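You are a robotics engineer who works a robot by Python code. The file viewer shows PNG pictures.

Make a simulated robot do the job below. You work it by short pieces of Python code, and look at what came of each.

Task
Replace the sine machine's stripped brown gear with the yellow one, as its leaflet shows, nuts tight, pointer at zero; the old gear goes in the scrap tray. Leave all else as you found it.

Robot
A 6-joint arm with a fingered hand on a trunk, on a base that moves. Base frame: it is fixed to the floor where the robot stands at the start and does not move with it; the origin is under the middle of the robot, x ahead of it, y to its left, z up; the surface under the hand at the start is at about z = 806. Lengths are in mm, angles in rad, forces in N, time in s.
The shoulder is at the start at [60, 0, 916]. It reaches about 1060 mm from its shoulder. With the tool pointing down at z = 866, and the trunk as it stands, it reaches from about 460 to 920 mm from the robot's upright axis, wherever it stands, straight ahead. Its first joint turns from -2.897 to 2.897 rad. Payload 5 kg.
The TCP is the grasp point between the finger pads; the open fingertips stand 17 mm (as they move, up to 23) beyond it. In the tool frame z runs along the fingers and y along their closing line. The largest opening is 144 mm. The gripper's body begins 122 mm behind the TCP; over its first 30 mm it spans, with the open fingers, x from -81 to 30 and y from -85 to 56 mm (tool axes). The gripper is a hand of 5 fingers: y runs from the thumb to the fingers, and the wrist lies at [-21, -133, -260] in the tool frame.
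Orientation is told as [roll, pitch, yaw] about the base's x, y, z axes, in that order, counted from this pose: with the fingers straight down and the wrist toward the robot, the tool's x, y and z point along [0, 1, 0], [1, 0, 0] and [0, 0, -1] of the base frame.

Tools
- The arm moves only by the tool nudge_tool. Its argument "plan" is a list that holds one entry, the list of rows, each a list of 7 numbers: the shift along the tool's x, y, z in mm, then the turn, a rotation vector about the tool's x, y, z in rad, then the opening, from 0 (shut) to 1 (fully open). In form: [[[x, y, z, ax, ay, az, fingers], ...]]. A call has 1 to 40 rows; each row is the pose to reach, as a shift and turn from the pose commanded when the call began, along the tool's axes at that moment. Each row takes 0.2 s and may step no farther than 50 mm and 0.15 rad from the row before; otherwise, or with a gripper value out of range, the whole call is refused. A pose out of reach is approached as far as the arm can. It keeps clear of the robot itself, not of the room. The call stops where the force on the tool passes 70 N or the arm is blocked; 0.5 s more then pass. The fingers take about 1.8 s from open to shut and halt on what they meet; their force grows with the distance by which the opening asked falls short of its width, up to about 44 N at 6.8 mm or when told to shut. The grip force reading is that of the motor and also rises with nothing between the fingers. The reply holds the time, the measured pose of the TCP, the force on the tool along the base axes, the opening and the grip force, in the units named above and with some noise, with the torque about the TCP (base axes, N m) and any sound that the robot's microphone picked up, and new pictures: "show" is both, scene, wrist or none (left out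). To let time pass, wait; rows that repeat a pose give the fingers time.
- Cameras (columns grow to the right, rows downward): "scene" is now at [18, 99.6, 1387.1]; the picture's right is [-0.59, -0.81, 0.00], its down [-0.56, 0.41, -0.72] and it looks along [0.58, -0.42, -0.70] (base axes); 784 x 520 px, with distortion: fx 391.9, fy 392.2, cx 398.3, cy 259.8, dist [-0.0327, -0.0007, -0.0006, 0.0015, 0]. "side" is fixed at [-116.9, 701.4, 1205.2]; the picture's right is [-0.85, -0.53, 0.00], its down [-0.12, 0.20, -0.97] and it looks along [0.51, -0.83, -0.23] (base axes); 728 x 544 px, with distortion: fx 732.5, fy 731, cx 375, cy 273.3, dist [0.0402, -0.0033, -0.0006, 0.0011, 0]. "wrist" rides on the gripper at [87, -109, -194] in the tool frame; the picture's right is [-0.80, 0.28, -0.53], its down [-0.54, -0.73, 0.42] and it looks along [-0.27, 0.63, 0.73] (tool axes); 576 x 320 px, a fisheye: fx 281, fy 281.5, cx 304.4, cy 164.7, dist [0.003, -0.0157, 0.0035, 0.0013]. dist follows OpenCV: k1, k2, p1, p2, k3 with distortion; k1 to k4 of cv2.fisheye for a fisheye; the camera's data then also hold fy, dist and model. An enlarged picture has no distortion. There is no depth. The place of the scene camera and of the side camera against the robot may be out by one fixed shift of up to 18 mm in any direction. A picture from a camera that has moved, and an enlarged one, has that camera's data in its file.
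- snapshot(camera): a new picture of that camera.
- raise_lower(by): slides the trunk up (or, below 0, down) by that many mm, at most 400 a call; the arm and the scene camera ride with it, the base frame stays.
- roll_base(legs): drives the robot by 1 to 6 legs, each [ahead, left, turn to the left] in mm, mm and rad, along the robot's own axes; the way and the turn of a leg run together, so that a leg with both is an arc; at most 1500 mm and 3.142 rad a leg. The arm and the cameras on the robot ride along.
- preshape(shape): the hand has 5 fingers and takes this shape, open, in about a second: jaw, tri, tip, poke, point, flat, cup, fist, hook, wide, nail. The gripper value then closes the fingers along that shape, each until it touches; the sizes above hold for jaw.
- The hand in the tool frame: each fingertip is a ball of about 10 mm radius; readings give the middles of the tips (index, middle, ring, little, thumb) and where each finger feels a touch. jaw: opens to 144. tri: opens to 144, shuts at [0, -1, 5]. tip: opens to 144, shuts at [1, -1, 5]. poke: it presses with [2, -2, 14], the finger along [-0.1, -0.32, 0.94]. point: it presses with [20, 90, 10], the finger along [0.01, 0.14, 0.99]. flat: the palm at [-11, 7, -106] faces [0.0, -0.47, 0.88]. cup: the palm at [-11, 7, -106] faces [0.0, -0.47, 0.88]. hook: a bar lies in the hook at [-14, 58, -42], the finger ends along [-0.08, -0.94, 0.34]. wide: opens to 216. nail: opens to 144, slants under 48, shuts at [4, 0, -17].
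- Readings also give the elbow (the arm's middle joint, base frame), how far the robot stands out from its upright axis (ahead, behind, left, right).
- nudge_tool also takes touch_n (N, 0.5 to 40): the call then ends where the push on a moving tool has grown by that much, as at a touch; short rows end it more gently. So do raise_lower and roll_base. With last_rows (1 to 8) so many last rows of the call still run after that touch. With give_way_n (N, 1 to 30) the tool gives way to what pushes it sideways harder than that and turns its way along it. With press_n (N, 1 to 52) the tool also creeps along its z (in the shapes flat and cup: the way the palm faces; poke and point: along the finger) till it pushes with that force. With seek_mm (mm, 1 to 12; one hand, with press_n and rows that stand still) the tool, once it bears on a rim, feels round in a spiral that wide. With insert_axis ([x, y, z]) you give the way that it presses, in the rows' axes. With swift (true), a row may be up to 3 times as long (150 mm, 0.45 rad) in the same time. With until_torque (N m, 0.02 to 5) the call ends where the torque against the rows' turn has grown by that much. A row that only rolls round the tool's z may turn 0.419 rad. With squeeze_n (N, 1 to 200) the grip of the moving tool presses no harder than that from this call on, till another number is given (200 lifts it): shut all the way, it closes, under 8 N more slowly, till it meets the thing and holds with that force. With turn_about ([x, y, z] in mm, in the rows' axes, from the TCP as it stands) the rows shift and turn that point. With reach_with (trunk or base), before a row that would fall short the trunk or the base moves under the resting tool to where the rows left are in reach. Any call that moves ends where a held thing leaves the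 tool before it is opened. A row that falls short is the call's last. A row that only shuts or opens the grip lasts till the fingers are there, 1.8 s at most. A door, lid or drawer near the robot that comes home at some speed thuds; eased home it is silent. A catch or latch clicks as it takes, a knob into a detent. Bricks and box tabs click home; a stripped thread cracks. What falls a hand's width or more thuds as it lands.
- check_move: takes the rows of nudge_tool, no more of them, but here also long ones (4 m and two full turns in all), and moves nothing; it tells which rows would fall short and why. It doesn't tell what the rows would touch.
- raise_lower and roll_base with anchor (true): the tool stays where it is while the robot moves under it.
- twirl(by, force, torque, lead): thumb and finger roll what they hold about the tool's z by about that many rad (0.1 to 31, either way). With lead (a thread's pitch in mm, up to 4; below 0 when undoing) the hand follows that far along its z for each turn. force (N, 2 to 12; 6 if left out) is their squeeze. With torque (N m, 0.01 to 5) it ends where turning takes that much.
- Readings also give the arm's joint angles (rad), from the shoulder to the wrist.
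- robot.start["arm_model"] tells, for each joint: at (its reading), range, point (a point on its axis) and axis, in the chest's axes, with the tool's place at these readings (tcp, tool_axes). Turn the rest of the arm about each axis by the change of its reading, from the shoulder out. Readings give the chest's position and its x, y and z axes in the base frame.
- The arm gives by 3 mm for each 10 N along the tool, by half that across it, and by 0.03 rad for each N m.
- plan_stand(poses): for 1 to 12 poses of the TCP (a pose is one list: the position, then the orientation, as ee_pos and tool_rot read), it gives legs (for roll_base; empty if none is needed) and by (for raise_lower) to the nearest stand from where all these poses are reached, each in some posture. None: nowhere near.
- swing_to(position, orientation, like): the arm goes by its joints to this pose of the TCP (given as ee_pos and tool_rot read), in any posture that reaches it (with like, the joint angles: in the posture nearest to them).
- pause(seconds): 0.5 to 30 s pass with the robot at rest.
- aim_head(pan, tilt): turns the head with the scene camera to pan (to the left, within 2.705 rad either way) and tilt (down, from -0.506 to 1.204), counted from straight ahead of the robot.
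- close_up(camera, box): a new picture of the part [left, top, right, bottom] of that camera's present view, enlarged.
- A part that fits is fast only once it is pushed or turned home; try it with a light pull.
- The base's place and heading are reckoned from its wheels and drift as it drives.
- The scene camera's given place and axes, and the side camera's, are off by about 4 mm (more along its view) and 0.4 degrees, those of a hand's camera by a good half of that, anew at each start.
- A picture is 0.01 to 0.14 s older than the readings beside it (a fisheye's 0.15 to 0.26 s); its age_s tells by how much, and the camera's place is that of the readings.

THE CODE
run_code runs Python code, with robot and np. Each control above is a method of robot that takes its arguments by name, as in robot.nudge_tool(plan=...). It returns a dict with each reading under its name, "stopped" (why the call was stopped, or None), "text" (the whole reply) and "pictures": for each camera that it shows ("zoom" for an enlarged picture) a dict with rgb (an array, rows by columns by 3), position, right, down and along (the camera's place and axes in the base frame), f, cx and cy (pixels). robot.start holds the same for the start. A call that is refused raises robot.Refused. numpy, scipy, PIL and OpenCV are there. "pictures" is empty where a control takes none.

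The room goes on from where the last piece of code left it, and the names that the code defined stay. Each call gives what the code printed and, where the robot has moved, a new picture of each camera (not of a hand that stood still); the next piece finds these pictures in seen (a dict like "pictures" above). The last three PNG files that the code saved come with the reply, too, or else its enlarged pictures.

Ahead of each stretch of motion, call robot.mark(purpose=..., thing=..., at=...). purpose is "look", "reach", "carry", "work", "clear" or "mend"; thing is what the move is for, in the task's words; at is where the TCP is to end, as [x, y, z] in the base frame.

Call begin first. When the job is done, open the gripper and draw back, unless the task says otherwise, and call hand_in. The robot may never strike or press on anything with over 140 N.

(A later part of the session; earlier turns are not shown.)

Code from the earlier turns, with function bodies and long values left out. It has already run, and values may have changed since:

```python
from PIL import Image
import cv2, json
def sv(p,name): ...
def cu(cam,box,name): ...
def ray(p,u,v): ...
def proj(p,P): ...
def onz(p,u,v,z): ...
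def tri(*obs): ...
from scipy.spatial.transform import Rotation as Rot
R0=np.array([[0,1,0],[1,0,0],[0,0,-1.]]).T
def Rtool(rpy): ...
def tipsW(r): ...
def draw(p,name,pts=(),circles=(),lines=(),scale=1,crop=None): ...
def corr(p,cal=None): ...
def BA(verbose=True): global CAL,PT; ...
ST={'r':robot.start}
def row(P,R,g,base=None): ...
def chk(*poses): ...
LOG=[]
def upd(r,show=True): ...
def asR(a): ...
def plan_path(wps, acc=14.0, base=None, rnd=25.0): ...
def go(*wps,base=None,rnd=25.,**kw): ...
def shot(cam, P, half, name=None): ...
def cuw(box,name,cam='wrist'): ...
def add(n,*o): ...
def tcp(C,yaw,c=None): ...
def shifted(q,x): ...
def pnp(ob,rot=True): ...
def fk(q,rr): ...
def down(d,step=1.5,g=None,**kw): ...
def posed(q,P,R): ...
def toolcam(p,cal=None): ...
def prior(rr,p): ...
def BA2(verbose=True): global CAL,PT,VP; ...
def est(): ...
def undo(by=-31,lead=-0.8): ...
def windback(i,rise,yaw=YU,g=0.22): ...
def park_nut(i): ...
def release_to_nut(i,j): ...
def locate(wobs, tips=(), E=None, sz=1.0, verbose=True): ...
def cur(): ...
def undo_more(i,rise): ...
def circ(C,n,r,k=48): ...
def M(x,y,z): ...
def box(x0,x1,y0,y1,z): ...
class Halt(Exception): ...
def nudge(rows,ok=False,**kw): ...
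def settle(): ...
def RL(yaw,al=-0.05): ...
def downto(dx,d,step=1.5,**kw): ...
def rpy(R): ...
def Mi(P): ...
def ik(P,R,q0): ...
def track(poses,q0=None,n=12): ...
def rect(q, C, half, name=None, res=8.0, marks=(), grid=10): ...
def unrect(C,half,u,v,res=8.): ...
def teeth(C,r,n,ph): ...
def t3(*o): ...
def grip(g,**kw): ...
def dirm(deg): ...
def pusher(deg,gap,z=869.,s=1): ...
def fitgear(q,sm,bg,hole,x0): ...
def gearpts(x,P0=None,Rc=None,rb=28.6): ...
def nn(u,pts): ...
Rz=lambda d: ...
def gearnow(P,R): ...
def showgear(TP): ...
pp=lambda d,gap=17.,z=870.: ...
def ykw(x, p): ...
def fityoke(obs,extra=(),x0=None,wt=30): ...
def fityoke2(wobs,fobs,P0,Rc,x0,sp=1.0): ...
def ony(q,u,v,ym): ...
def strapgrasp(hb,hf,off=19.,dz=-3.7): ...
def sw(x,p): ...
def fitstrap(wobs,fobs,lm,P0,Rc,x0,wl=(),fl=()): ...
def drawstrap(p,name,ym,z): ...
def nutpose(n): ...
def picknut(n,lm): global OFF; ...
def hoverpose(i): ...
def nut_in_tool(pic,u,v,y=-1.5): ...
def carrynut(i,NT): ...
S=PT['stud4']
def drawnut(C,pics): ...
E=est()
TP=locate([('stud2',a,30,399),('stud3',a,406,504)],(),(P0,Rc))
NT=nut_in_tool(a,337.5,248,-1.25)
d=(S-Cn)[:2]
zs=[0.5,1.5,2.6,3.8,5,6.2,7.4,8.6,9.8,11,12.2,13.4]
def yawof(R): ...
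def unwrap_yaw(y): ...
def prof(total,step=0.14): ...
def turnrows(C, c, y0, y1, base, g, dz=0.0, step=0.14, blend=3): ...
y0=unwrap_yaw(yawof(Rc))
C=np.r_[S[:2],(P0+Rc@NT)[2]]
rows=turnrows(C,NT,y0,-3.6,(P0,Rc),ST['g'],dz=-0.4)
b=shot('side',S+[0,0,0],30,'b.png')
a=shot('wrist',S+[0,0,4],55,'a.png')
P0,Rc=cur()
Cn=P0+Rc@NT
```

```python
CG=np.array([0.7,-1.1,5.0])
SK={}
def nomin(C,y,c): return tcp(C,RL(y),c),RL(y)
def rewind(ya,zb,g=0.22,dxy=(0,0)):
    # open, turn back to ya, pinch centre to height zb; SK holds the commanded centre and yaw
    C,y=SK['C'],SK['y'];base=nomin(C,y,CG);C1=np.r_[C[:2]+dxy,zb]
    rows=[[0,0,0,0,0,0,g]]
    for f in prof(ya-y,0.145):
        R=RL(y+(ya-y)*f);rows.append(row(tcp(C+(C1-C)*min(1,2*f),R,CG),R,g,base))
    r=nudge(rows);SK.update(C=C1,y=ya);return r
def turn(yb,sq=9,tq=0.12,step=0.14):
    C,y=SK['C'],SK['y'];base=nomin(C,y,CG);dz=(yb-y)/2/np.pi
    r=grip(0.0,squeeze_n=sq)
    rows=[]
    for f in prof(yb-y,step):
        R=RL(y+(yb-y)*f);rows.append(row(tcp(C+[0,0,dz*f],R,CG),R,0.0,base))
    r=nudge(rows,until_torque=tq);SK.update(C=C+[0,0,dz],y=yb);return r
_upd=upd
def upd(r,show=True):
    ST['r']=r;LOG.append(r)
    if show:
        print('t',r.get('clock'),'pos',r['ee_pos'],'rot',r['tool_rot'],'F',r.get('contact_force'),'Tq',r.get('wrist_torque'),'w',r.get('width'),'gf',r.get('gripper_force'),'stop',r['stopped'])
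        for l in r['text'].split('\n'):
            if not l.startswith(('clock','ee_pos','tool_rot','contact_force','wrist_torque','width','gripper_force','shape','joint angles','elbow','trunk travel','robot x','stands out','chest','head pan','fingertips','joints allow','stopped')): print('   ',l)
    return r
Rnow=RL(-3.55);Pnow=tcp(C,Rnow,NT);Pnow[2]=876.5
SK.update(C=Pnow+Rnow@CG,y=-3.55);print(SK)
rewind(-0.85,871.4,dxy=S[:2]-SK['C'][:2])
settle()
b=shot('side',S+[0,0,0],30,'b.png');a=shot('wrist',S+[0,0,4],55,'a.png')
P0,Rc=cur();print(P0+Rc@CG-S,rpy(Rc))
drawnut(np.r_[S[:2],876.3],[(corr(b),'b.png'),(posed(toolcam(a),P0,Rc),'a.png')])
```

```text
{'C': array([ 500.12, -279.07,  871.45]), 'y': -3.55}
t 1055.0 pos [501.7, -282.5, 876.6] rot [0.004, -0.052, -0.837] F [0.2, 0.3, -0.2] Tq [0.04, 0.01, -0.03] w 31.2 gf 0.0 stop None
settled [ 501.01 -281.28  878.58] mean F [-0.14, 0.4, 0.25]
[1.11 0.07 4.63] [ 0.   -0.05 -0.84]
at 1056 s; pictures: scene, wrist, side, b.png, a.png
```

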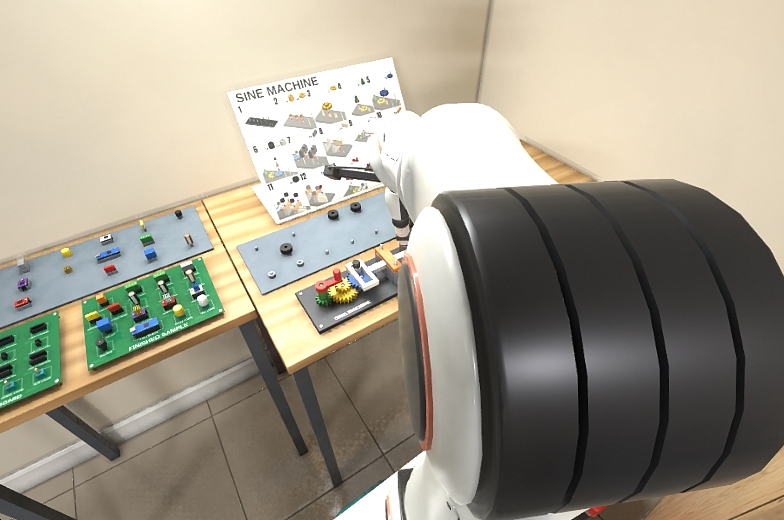

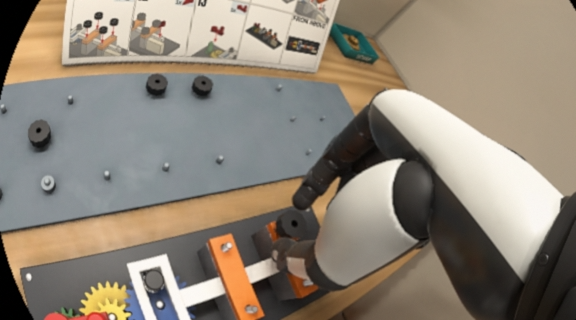

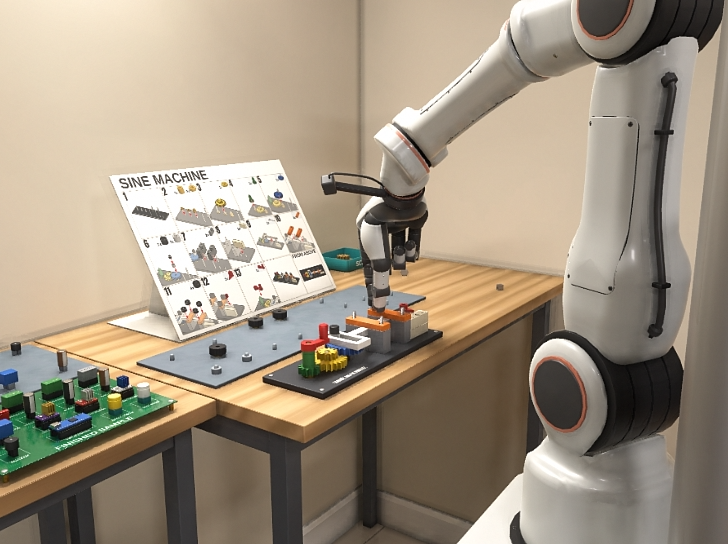

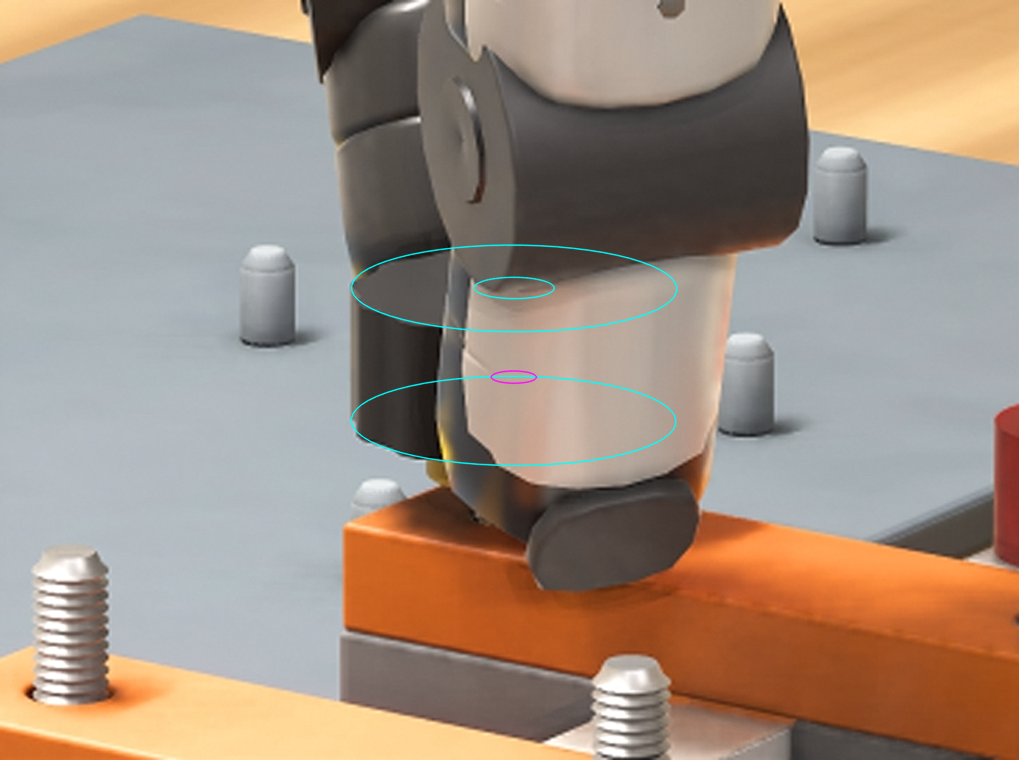

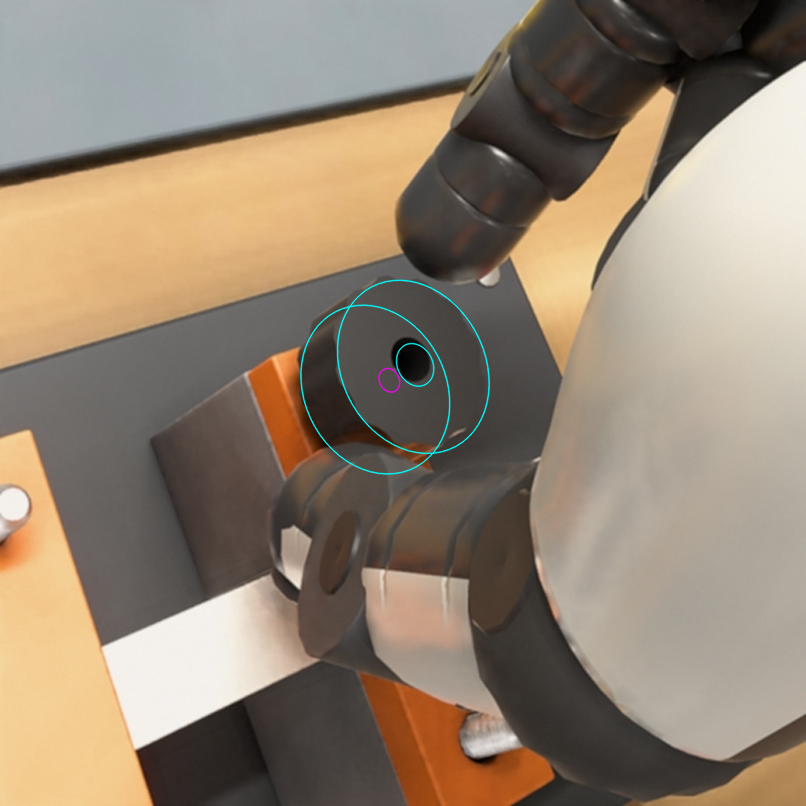

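```python
E=est();P0,Rc=cur()
TP=locate([(np.r_[S[:2],876.3],a,410.5/1.4,359/1.4),('stud2',a,13/1.4,502/1.4)],(),(P0,Rc))
print(TP[0]+TP[1]@CG-S,TP[0],ST['r']['fingertips'])
ft=np.array(ST['r']['fingertips']);qb=corr(b)
draw(qb,'b.png',pts=[TP[0]+TP[1]@np.array([xx,ft[4][1]-4.4,17.3]) for xx in (-4,0,4)],lines=[circ(TP[0]+TP[1]@ft[k],TP[0]+TP[1]@ft[k]-qb['position'],10) for k in (0,4)],scale=1.4)
```

```text
shift [-0.97 -0.37 -0.07] [-0.01  0.03  0.25] res [-0.17 -0.22  0.17  0.23]
[ 0.14 -0.3   4.56] [ 500.04 -281.65  878.51] [[0.1, 26.1, 5.6], [-11.3, -5.0, -68.4], [-34.7, -10.4, -78.0], [-51.8, -11.5, -88.1], [0.4, -27.1, 4.3]]
at 1056 s; pictures: b.png
```

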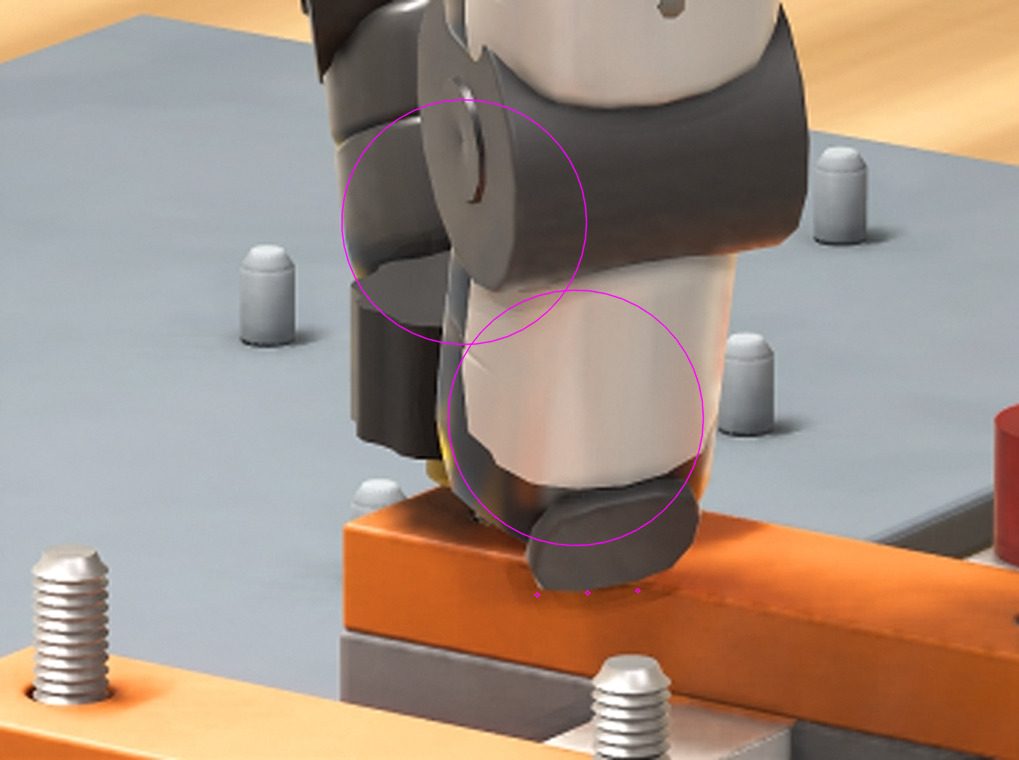

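```python
print([ (l['text'].split('touch: ')[1].split('\n')[0]) for l in LOG if 'touch: ' in l['text'] and any(float(s.split(',')[2].strip(' ]'))>16 for s in l['text'].split('touch: ')[1].split('\n')[0].split('[')[2:] if s.count(',')>=2)][:12])
OFF=TP[0]-E[0]
SK.update(C=np.r_[(TP[0]+TP[1]@CG)[:2],873.46],y=-0.84)
def lower(zb,dxy=(0,0)):
    base=nomin(SK['C'],SK['y'],CG);C1=np.r_[SK['C'][:2]+dxy,zb]
    nudge([row(nomin(SK['C']+(C1-SK['C'])*f,SK['y'],CG)[0],base[1],ST['g'],base) for f in (0.5,1)]);SK['C']=C1
lower(872.0)
r=turn(-3.35)
def nutpics(ztop):
    global a,b
    b=shot('side',S+[0,0,-3],24)
    draw(corr(b),'b.png',circles=[(np.r_[S[:2],ztop],12.8),(np.r_[S[:2],ztop],3.2),(np.r_[S[:2],872.4],3.2,(255,0,255))],scale=1.4)
nutpics(875.9)
```

```text
['[[4.9, 31.0, 17.4], -, -, -, -]', '[[4.0, 30.7, 18.3], -, -, -, -]', '[[1.1, 28.9, 18.2], -, -, -, -]', '[-, -, -, -, [4.9, -32.1, 17.6]]', '[[-3.6, 27.7, 17.4], -, -, -, [-2.6, -27.9, 15.2]]', '[[-3.0, 27.8, 16.1], -, -, -, [-2.4, -29.9, 16.0]]', '[[-3.5, 28.0, 16.3], -, -, -, [-3.5, -28.5, 16.3]]', '[[-1.7, 27.8, 16.9], -, -, -, [-3.6, -29.2, 16.2]]', '[[-1.9, 28.6, 17.2], -, -, -, [-2.5, -29.5, 15.6]]', '[[-2.1, 27.7, 16.8], -, -, -, [-2.7, -29.1, 16.1]]', '[[-1.7, 28.1, 17.0], -, -, -, [-3.0, -29.2, 15.8]]', '[[-2.2, 27.6, 17.3], -, -, -, [-3.1, -28.7, 15.2]]']
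t 1056.5 pos [501.4, -283.4, 874.2] rot [0.003, -0.054, -0.839] F [-0.5, 0.3, -0.3] Tq [-0.06, -0.02, -0.04] w 31.2 gf 0.0 stop None
t 1057.8 pos [501.1, -283.6, 873.9] rot [0.004, -0.056, -0.839] F [-0.5, -0.8, -0.1] Tq [0.04, 0.02, -0.08] w 21.2 gf 9.0 stop None
    mean force: [0.06, -0.4, 0.22]
    touch: [[2.2, 10.8, 4.6], -, -, -, [0.2, -15.0, 4.1]]
t 1062.2 pos [500.5, -279.1, 873.2] rot [0.002, -0.044, 2.93] F [0.8, 1.6, -0.7] Tq [0.02, 0.0, -0.02] w 20.1 gf 9.3 stop None
    touch: [[1.1, 11.1, 5.8], -, -, -, [0.3, -14.4, 3.5]]
at 1062 s; pictures: scene, wrist, side, b.png
```

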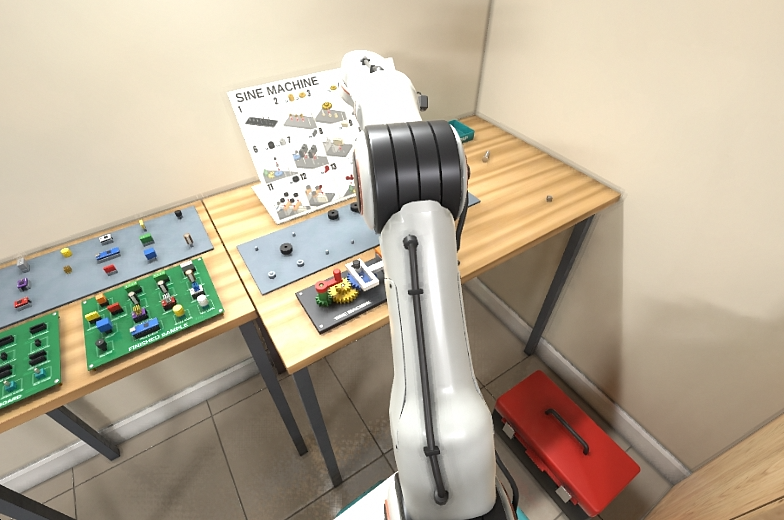

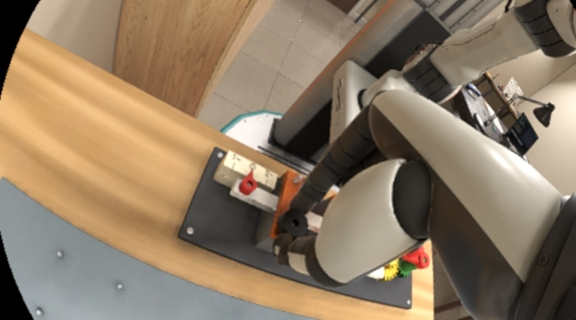

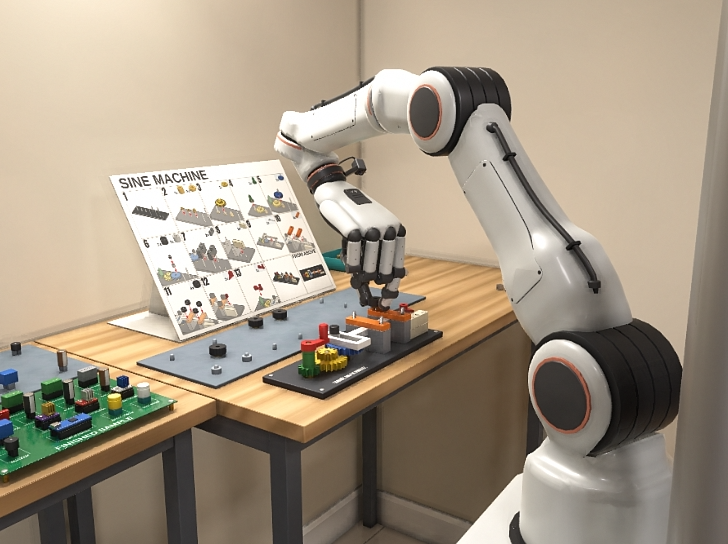

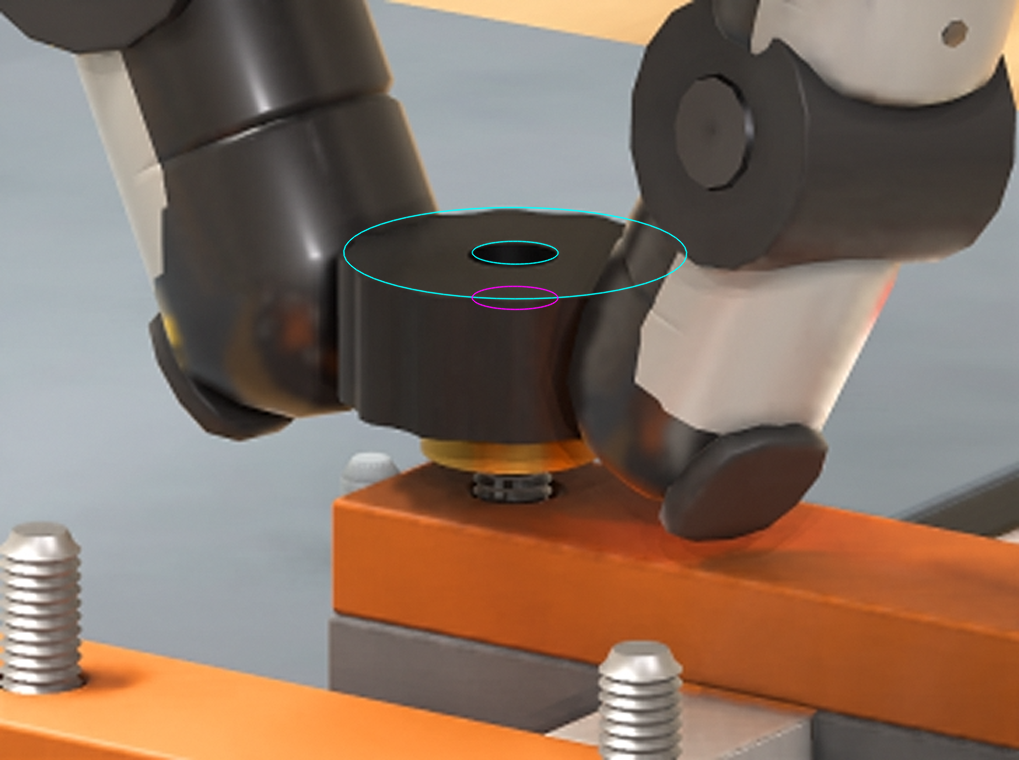

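```python
for k in range(4):
    rewind(-0.85,872.0)
    r=turn(-3.35)
    if r['stopped']: break
nutpics(874.3)
```

```text
t 1068.3 pos [501.8, -281.5, 873.8] rot [0.002, -0.05, -0.854] F [0.0, -0.6, 1.0] Tq [0.01, 0.01, 0.01] w 32.1 gf 0.1 stop None
t 1069.6 pos [501.7, -281.5, 873.9] rot [0.003, -0.05, -0.853] F [0.0, 0.1, 0.5] Tq [-0.04, 0.01, 0.01] w 20.1 gf 8.7 stop None
    mean force: [0.31, -0.24, 0.15]
    touch: [[0.5, 11.4, 4.5], -, -, -, [0.4, -13.5, 4.9]]
t 1074.0 pos [501.2, -279.4, 871.9] rot [0.005, -0.049, 2.931] F [1.6, -0.8, 0.2] Tq [-0.02, 0.0, 0.03] w 19.4 gf 9.0 stop None
    touch: [[0.1, 12.1, 5.4], -, -, -, [1.7, -13.0, 5.3]]
t 1079.6 pos [502.2, -283.4, 874.5] rot [0.004, -0.058, -0.847] F [-0.3, 0.2, 0.9] Tq [0.04, 0.01, 0.0] w 30.7 gf 0.1 stop None
t 1080.9 pos [502.0, -283.2, 874.1] rot [0.005, -0.053, -0.849] F [-1.4, -0.7, 0.6] Tq [0.05, 0.04, 0.0] w 20.0 gf 4.3 stop None
    mean force: [-0.32, -0.06, 0.23]
    touch: [[1.0, 10.8, 4.0], -, -, -, [0.5, -14.3, 5.9]]
t 1085.3 pos [501.4, -279.7, 872.3] rot [0.0, -0.051, 2.933] F [2.0, 2.4, -0.2] Tq [0.01, 0.04, 0.01] w 19.2 gf 8.9 stop None
    touch: [[0.5, 12.0, 5.8], -, -, -, [1.2, -13.5, 5.3]]
t 1090.7 pos [501.5, -281.1, 874.3] rot [0.001, -0.052, -0.852] F [-0.4, -0.3, 1.1] Tq [-0.01, 0.0, 0.01] w 31.2 gf 0.1 stop None
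t 1092.0 pos [501.2, -281.2, 873.8] rot [0.002, -0.05, -0.857] F [-1.8, -0.4, -0.3] Tq [0.0, 0.03, -0.04] w 22.0 gf 10.0 stop None
    mean force: [-0.19, -0.14, 0.08]
    touch: [[2.5, 12.2, 4.7], -, -, -, [0.6, -14.8, 4.2]]
t 1096.6 pos [501.7, -279.7, 873.6] rot [-0.001, -0.047, 2.936] F [0.9, 1.8, -0.7] Tq [-0.01, -0.01, 0.05] w 23.1 gf 8.8 stop None
    touch: [[2.4, 12.5, 5.1], -, -, -, [0.7, -12.6, 4.1]]
t 1102.3 pos [502.0, -283.3, 873.2] rot [0.003, -0.053, -0.85] F [0.2, -1.0, -0.4] Tq [-0.02, 0.01, -0.03] w 31.2 gf 0.1 stop None
t 1103.8 pos [501.9, -283.1, 873.5] rot [0.004, -0.053, -0.849] F [-1.0, -0.2, 0.1] Tq [-0.03, 0.02, -0.03] w 19.4 gf 8.5 stop None
    mean force: [-0.06, 0.21, 0.06]
    touch: [[0.9, 11.1, 4.5], -, -, -, [0.4, -14.5, 4.9]]
t 1108.8 pos [501.0, -279.7, 873.0] rot [0.0, -0.05, 2.936] F [0.5, 1.0, 1.1] Tq [0.01, -0.03, 0.03] w 20.5 gf 9.0 stop None
    touch: [[0.5, 11.2, 6.0], -, -, -, [0.6, -14.0, 3.9]]
at 1109 s; pictures: scene, wrist, side, b.png
```

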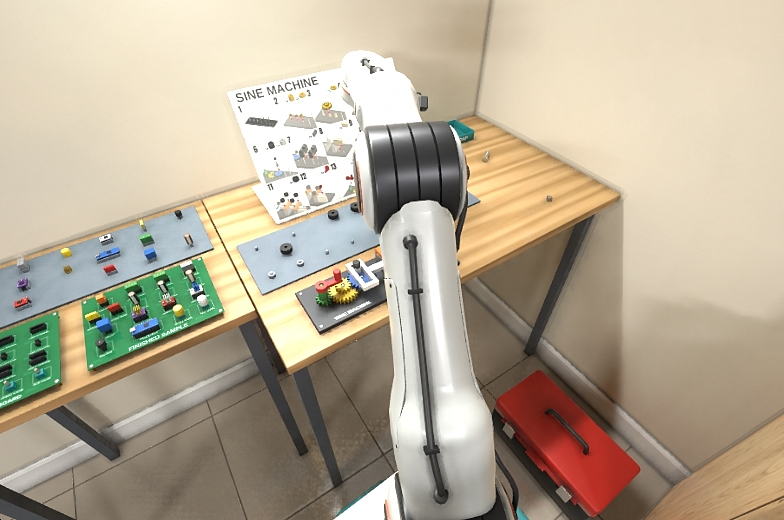

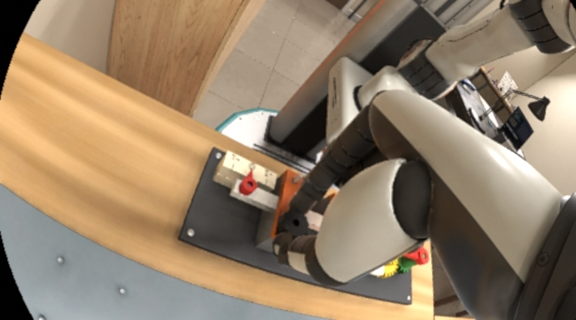

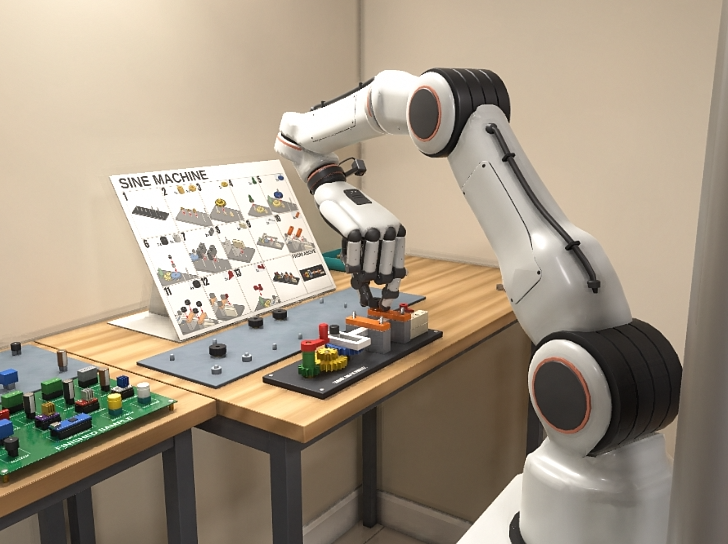

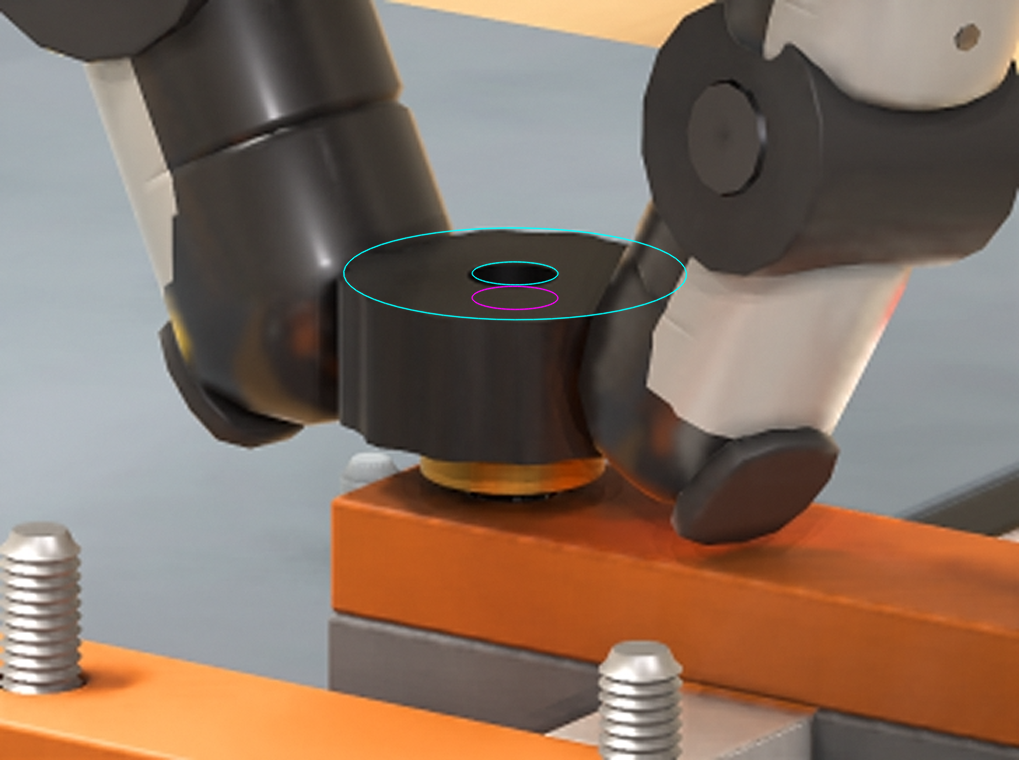

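```python
def synced(r):
    y=unwrap_yaw(r['tool_rot'][2]);SK['y']=y;return y
for k in range(6):
    rewind(-0.85,872.0)
    r=turn(-3.35,sq=10)
    if r['stopped']: synced(r);break
settle();upd(ST['r'])
nutpics(872.4)
```

```text
t 1114.9 pos [502.2, -281.0, 873.0] rot [0.001, -0.053, -0.85] F [-0.1, -0.9, -0.2] Tq [-0.03, 0.02, -0.02] w 31.3 gf 0.0 stop None
t 1116.2 pos [502.0, -281.0, 872.5] rot [0.001, -0.053, -0.85] F [1.4, -0.3, 0.0] Tq [0.0, -0.03, -0.01] w 21.5 gf 10.1 stop None
    mean force: [-0.05, -0.21, 0.15]
    touch: [[0.3, 12.0, 5.7], -, -, -, [0.9, -14.6, 3.9]]
t 1120.6 pos [502.2, -280.4, 873.1] rot [0.003, -0.046, 2.93] F [-2.0, -0.6, 0.0] Tq [0.0, 0.03, 0.01] w 21.0 gf 10.8 stop None
    touch: [[0.3, 13.0, 5.9], -, -, -, [2.5, -12.7, 4.2]]
t 1125.9 pos [502.5, -281.3, 873.8] rot [0.003, -0.055, -0.846] F [-0.4, 0.5, 0.1] Tq [0.01, 0.0, 0.02] w 31.5 gf 0.0 stop None
t 1127.2 pos [501.3, -281.8, 872.9] rot [0.005, -0.054, -0.851] F [-0.6, -0.3, 0.5] Tq [0.0, 0.0, 0.03] w 20.7 gf 10.2 stop None
    mean force: [-0.37, 0.37, 0.23]
    touch: [[0.4, 11.3, 4.7], -, -, -, [0.9, -14.1, 4.8]]
t 1131.7 pos [503.1, -279.7, 873.4] rot [0.004, -0.047, 2.93] F [-1.8, 0.6, 1.7] Tq [-0.01, 0.0, 0.07] w 20.0 gf 10.0 stop None
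    touch: [[1.8, 13.1, 5.2], -, -, -, [-1.0, -12.2, 4.6]]
t 1137.2 pos [501.6, -282.6, 873.6] rot [-0.001, -0.057, -0.851] F [0.0, -0.2, 0.6] Tq [-0.02, -0.01, -0.02] w 30.9 gf 0.0 stop None
t 1138.5 pos [502.7, -281.8, 871.9] rot [-0.002, -0.058, -0.857] F [-0.6, 0.6, -0.5] Tq [0.01, 0.03, 0.01] w 21.1 gf 9.4 stop None
    mean force: [-0.01, -0.12, 0.1]
    touch: [[1.6, 10.3, 5.4], -, -, -, [-0.9, -14.7, 5.3]]
t 1142.9 pos [501.1, -280.4, 872.4] rot [0.003, -0.05, 2.937] F [-1.4, 0.1, 2.3] Tq [0.02, -0.02, 0.03] w 19.6 gf 10.0 stop None
    touch: [[0.9, 11.5, 4.8], -, -, -, [1.0, -13.6, 5.1]]
t 1148.2 pos [502.0, -282.0, 873.9] rot [-0.003, -0.049, -0.848] F [0.1, 0.5, -0.7] Tq [0.0, 0.02, -0.02] w 30.9 gf 0.1 stop None
t 1149.5 pos [502.1, -281.5, 873.0] rot [-0.003, -0.049, -0.849] F [-0.6, 1.2, 0.2] Tq [0.03, 0.0, 0.04] w 21.8 gf 9.9 stop None
    mean force: [-0.46, 0.27, 0.08]
    touch: [[0.2, 12.8, 5.2], -, -, -, [0.4, -14.1, 3.5]]
t 1153.9 pos [502.5, -280.0, 871.7] rot [0.004, -0.05, 2.931] F [-0.3, -1.1, 1.2] Tq [-0.02, 0.01, 0.05] w 21.0 gf 10.4 stop None
    touch: [[0.1, 13.5, 5.7], -, -, -, [2.2, -12.7, 4.3]]
t 1159.2 pos [502.5, -282.9, 875.5] rot [-0.007, -0.057, -0.846] F [0.2, 0.2, 0.2] Tq [-0.01, 0.0, 0.0] w 30.9 gf 0.0 stop None
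t 1160.5 pos [501.7, -282.0, 874.1] rot [0.0, -0.055, -0.851] F [-1.9, 0.5, -0.1] Tq [0.03, 0.01, -0.01] w 21.4 gf 9.7 stop None
    mean force: [-0.51, 0.17, 0.28]
    touch: [[-0.1, 12.1, 5.1], -, -, -, [1.4, -13.5, 5.2]]
t 1164.9 pos [502.5, -281.7, 873.3] rot [0.003, -0.05, 3.081] F [-2.3, -0.7, -0.7] Tq [0.01, -0.02, 0.18] w 22.1 gf 10.0 stop stopped in row 19: the torque grew by the amount asked; the commanded pose is now the measured one
    touch: [[-0.2, 12.4, 4.3], -, -, -, [0.6, -12.3, 4.4]]
settled [ 499.44 -279.95  875.1 ] mean F [-1.78, -0.61, 0.86]
t 1165.4 pos [502.5, -281.6, 873.5] rot [0.001, -0.051, 3.084] F [-1.5, -0.8, 0.3] Tq [-0.03, 0.0, 0.17] w 20.8 gf 10.2 stop None
    mean force: [-1.78, -0.61, 0.86]
    touch: [[-0.1, 12.2, 4.6], -, -, -, [1.0, -12.7, 4.2]]
at 1165 s; pictures: scene, wrist, side, b.png
```

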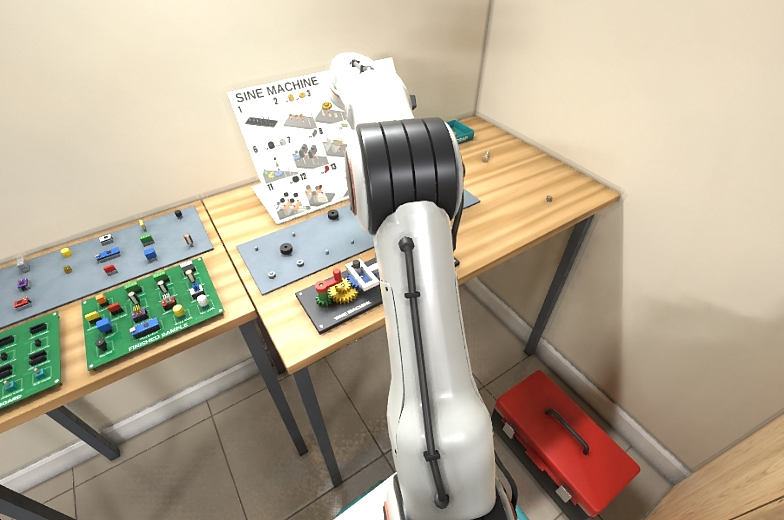

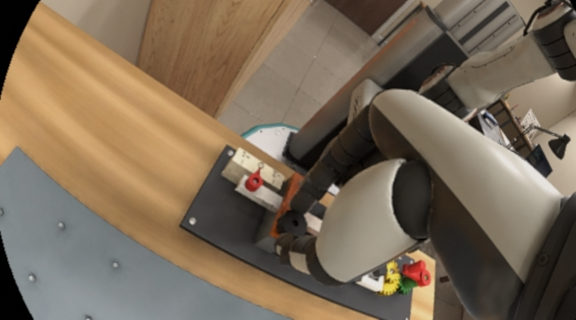

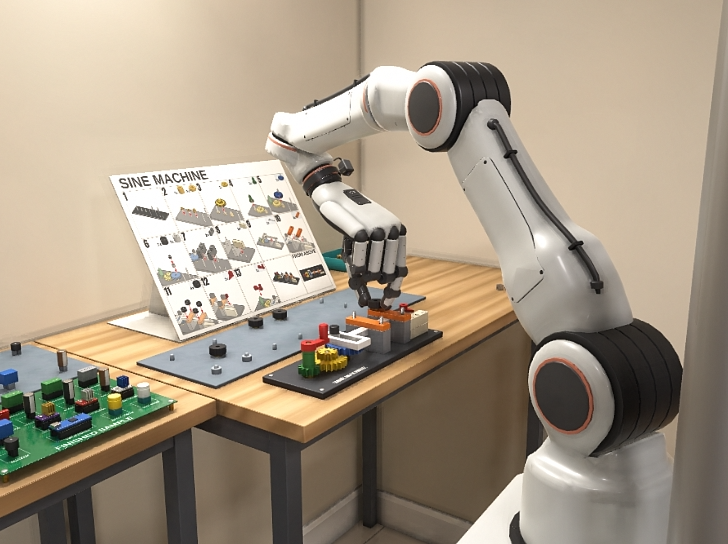

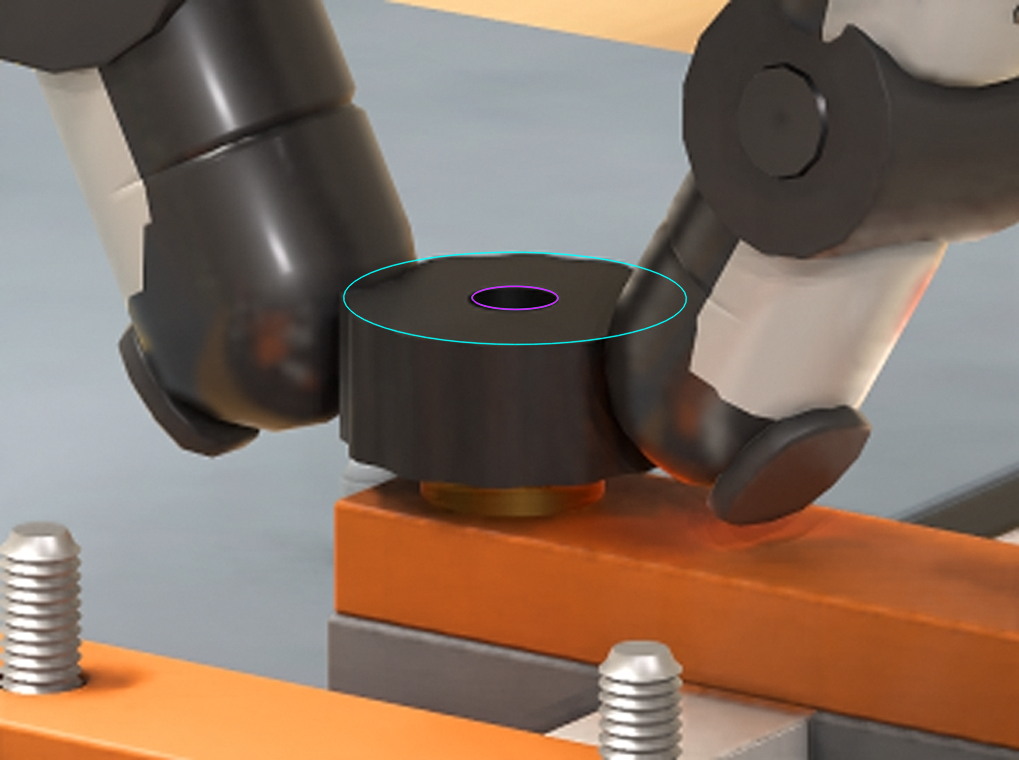

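```python
b0=shot('side',S+[0,0,-3],16,'a.png')
grip(0.0,squeeze_n=17)
def snug(total=0.3,tq=0.13,step=0.03):
    y=SK['y'];C=SK['C'];base=nomin(C,y,CG);n=int(round(total/step))
    rows=[row(*nomin(C,y-total*(k+1)/n,CG),0.0,base) for k in range(n)]
    r=nudge(rows,until_torque=tq);synced(r);settle();return upd(ST['r'])
r=snug()
b1=shot('side',S+[0,0,-3],16,'b.png')
```

```text
t 1166.1 pos [502.4, -281.7, 873.3] rot [0.001, -0.051, 3.084] F [-1.3, -0.3, 0.3] Tq [-0.01, 0.0, 0.19] w 21.5 gf 17.3 stop None
    mean force: [-2.2, -1.0, 0.64]
    touch: [[0.3, 11.5, 5.6], -, -, -, [0.9, -13.5, 3.9]]
t 1168.7 pos [502.9, -277.3, 873.6] rot [-0.001, -0.046, 2.777] F [-0.2, 6.2, 0.1] Tq [0.02, 0.03, 0.14] w 21.2 gf 16.9 stop None
    touch: [[1.6, 10.9, 5.0], -, -, -, [1.7, -13.0, 3.7]]
settled [ 501.17 -277.12  875.23] mean F [1.02, 5.99, -0.19]
t 1169.2 pos [502.8, -277.4, 873.7] rot [-0.001, -0.046, 2.777] F [0.5, 6.0, 0.0] Tq [0.02, 0.01, 0.14] w 21.2 gf 17.4 stop None
    mean force: [1.02, 5.99, -0.19]
    touch: [[1.7, 12.3, 4.8], -, -, -, [1.9, -12.6, 4.4]]
at 1169 s; pictures: scene, wrist, side, a.png, b.png
```

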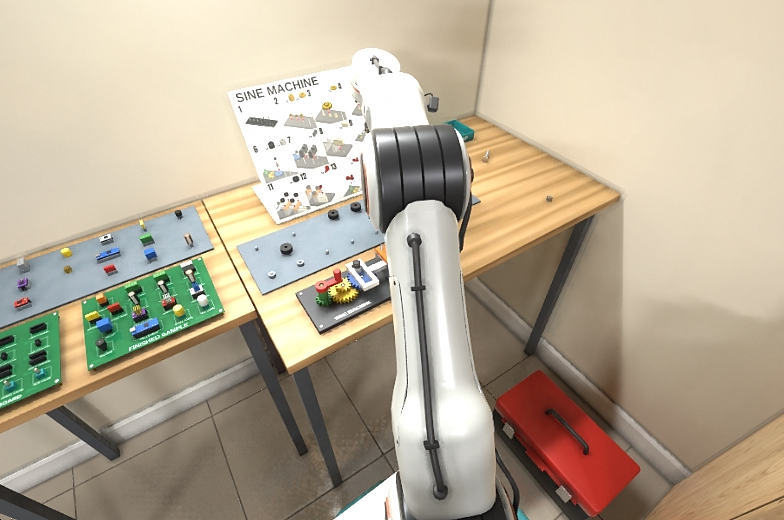

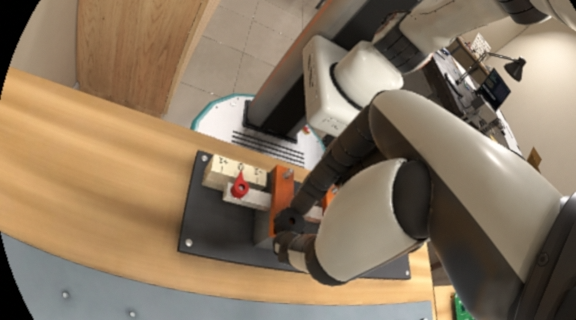

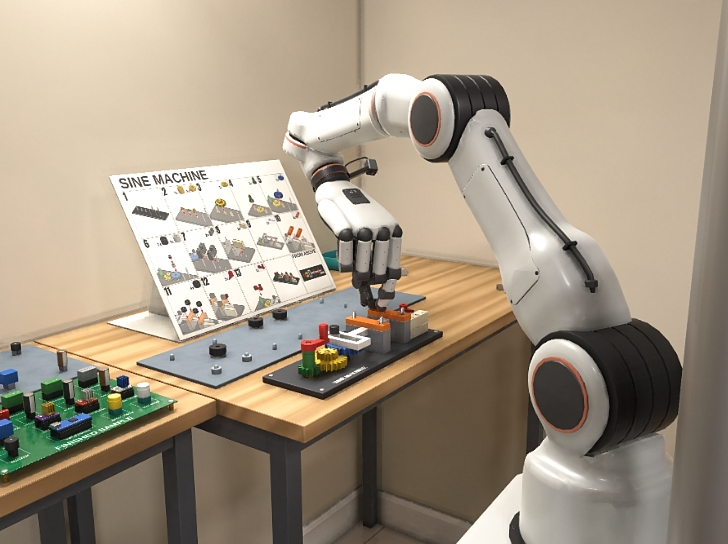

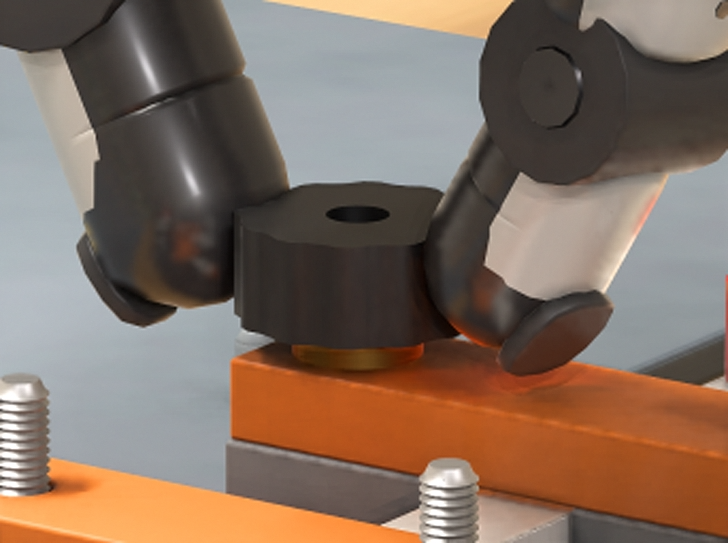

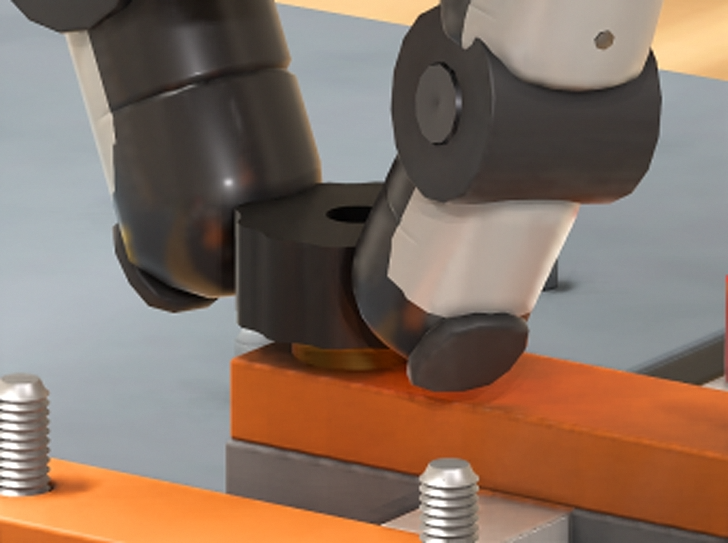

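```python
def enh(im,lo=15,hi=90): return np.clip((im.astype(float)-lo)/(hi-lo)*255,0,255).astype(np.uint8)
Ct=np.r_[S[:2],872.4]
ims=[enh(rect(corr(p),Ct,17,None,res=14)) for p in (b0,b1)]
Image.fromarray(np.hstack(ims)).save('a.png')
Image.fromarray(np.hstack([enh(cv2.resize(p['rgb'][160:400,210:500],None,fx=2,fy=2,interpolation=cv2.INTER_CUBIC),10,110) for p in (b0,b1)])).save('b.png')
a=shot('wrist',Ct,35,'c.png')
print(LOG[-2]['text'])
```

```text
clock: 1169.2
ee_pos: [502.8, -277.4, 873.7]
tool_rot: [-0.001, -0.046, 2.777]
contact_force: [0.5, 6.0, 0.0]
mean force: [1.02, 5.99, -0.19]
wrist_torque: [0.02, 0.01, 0.14]
width: 21.2
gripper_force: 17.4
shape: tip
fingertips: [[1.2, 18.4, 4.6], [-11.8, -3.8, -83.9], [-35.6, -5.5, -93.5], [-52.7, -7.8, -100.3], [0.8, -20.8, 3.3]]
touch: [[1.7, 12.3, 4.8], -, -, -, [1.9, -12.6, 4.4]]
joint angles: [0.48, 0.67, 0.0, 1.096, -1.391, 2.871, 1.707]
elbow: [281.1, -118.8, 1168.1]
trunk travel left (down, up): [-325.0, 265.0]
robot x, y, heading: [0.5, -5.4, 0.002]
stands out: [709.0, 319.0, 319.0, 422.0]
chest position: [0.5, -3.6, 916.2]
chest axes: [[1.0, -0.0001, -0.0013], [0.0001, 1.0, 0.0001], [0.0013, -0.0001, 1.0]]
head pan, tilt: [-0.63, 0.77]
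at 1169 s; pictures: a.png, b.png, c.png
```

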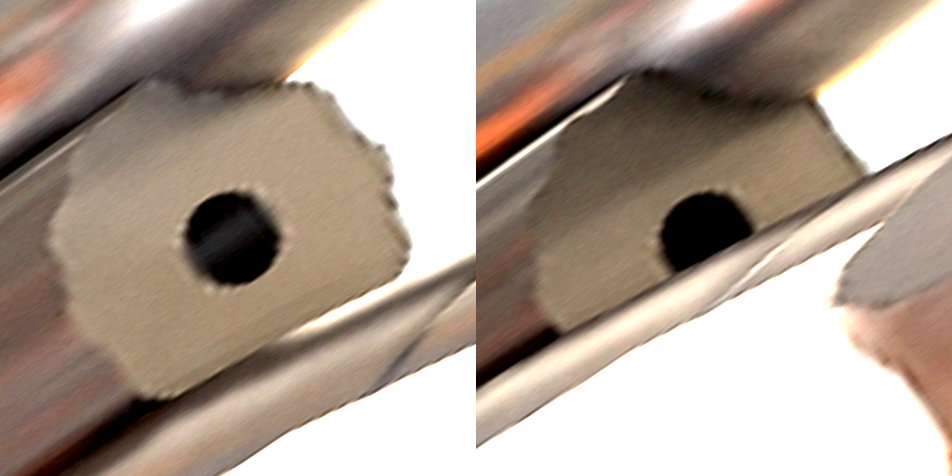

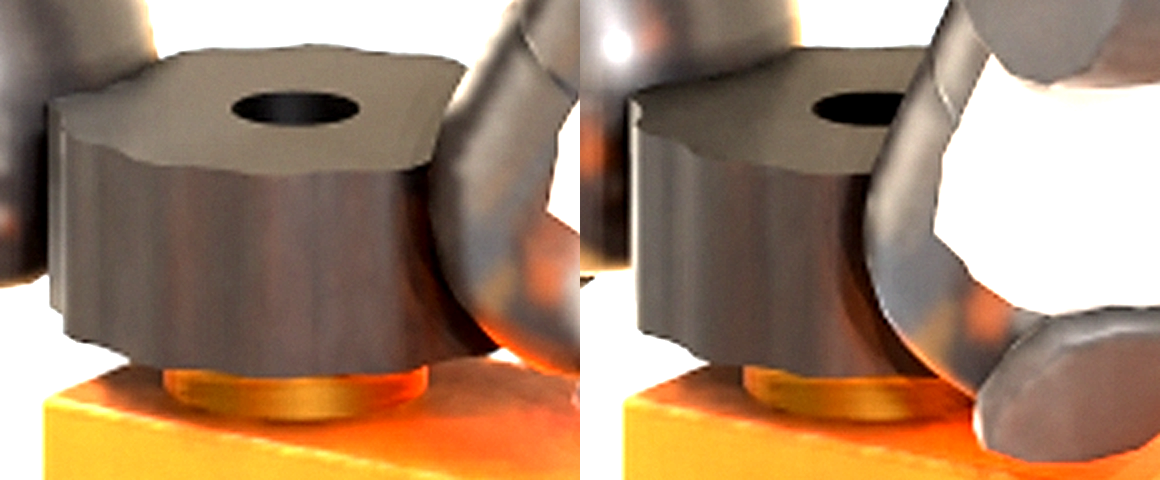

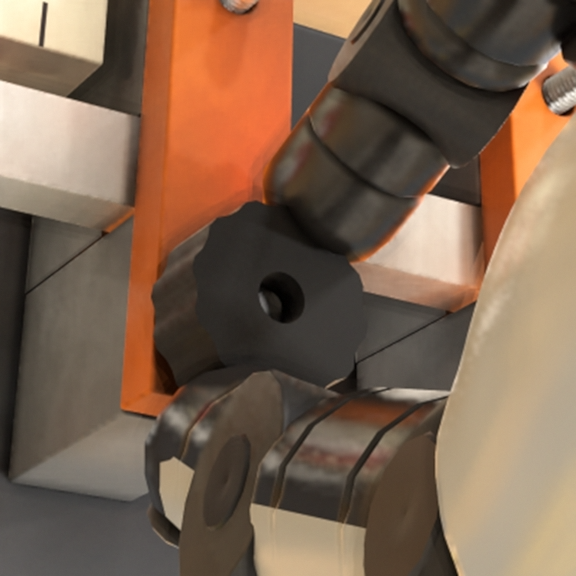

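```python
def rewind_deep(ya,zhi,zlo,g=0.22,dxy=(0,0)):
    C,y=SK['C'],SK['y'];base=nomin(C,y,CG);rows=[[0,0,0,0,0,0,g]];Cx=C[:2]+dxy
    for f in prof(ya-y,0.145):
        yy=y+(ya-y)*f;R=RL(yy);w=np.clip((yy+2.3)/0.7,0,1)
        z=C[2]+(zhi-C[2])*min(1,4*f);z=z+(zlo-z)*w
        rows.append(row(tcp(np.r_[C[:2]+(Cx-C[:2])*min(1,2*f),z],R,CG),R,g,base))
    r=nudge(rows);SK.update(C=np.r_[Cx,zlo],y=ya);return r
rewind_deep(-1.1,872.3,869.6)
settle()
Ct=np.r_[S[:2],872.4]
a=shot('wrist',Ct,55,'a.png');b=shot('side',S+[0,0,-3],24,'b.png')
P0,Rc=cur();qq=posed(toolcam(a),P0,Rc);print(proj(qq,Ct),proj(qq,PT['stud2']),P0+Rc@CG-Ct)
```

```text
t 1175.3 pos [501.7, -281.0, 870.9] rot [0.001, -0.054, -1.096] F [-0.3, 0.3, 0.1] Tq [0.01, -0.05, 0.0] w 30.9 gf 0.0 stop None
settled [ 499.8  -280.91  873.84] mean F [-0.57, 0.04, 0.2]
[283.79 256.43] [ 50.43 434.74] [ 0.18  0.39 -3.61]
at 1176 s; pictures: scene, wrist, side, a.png, b.png
```

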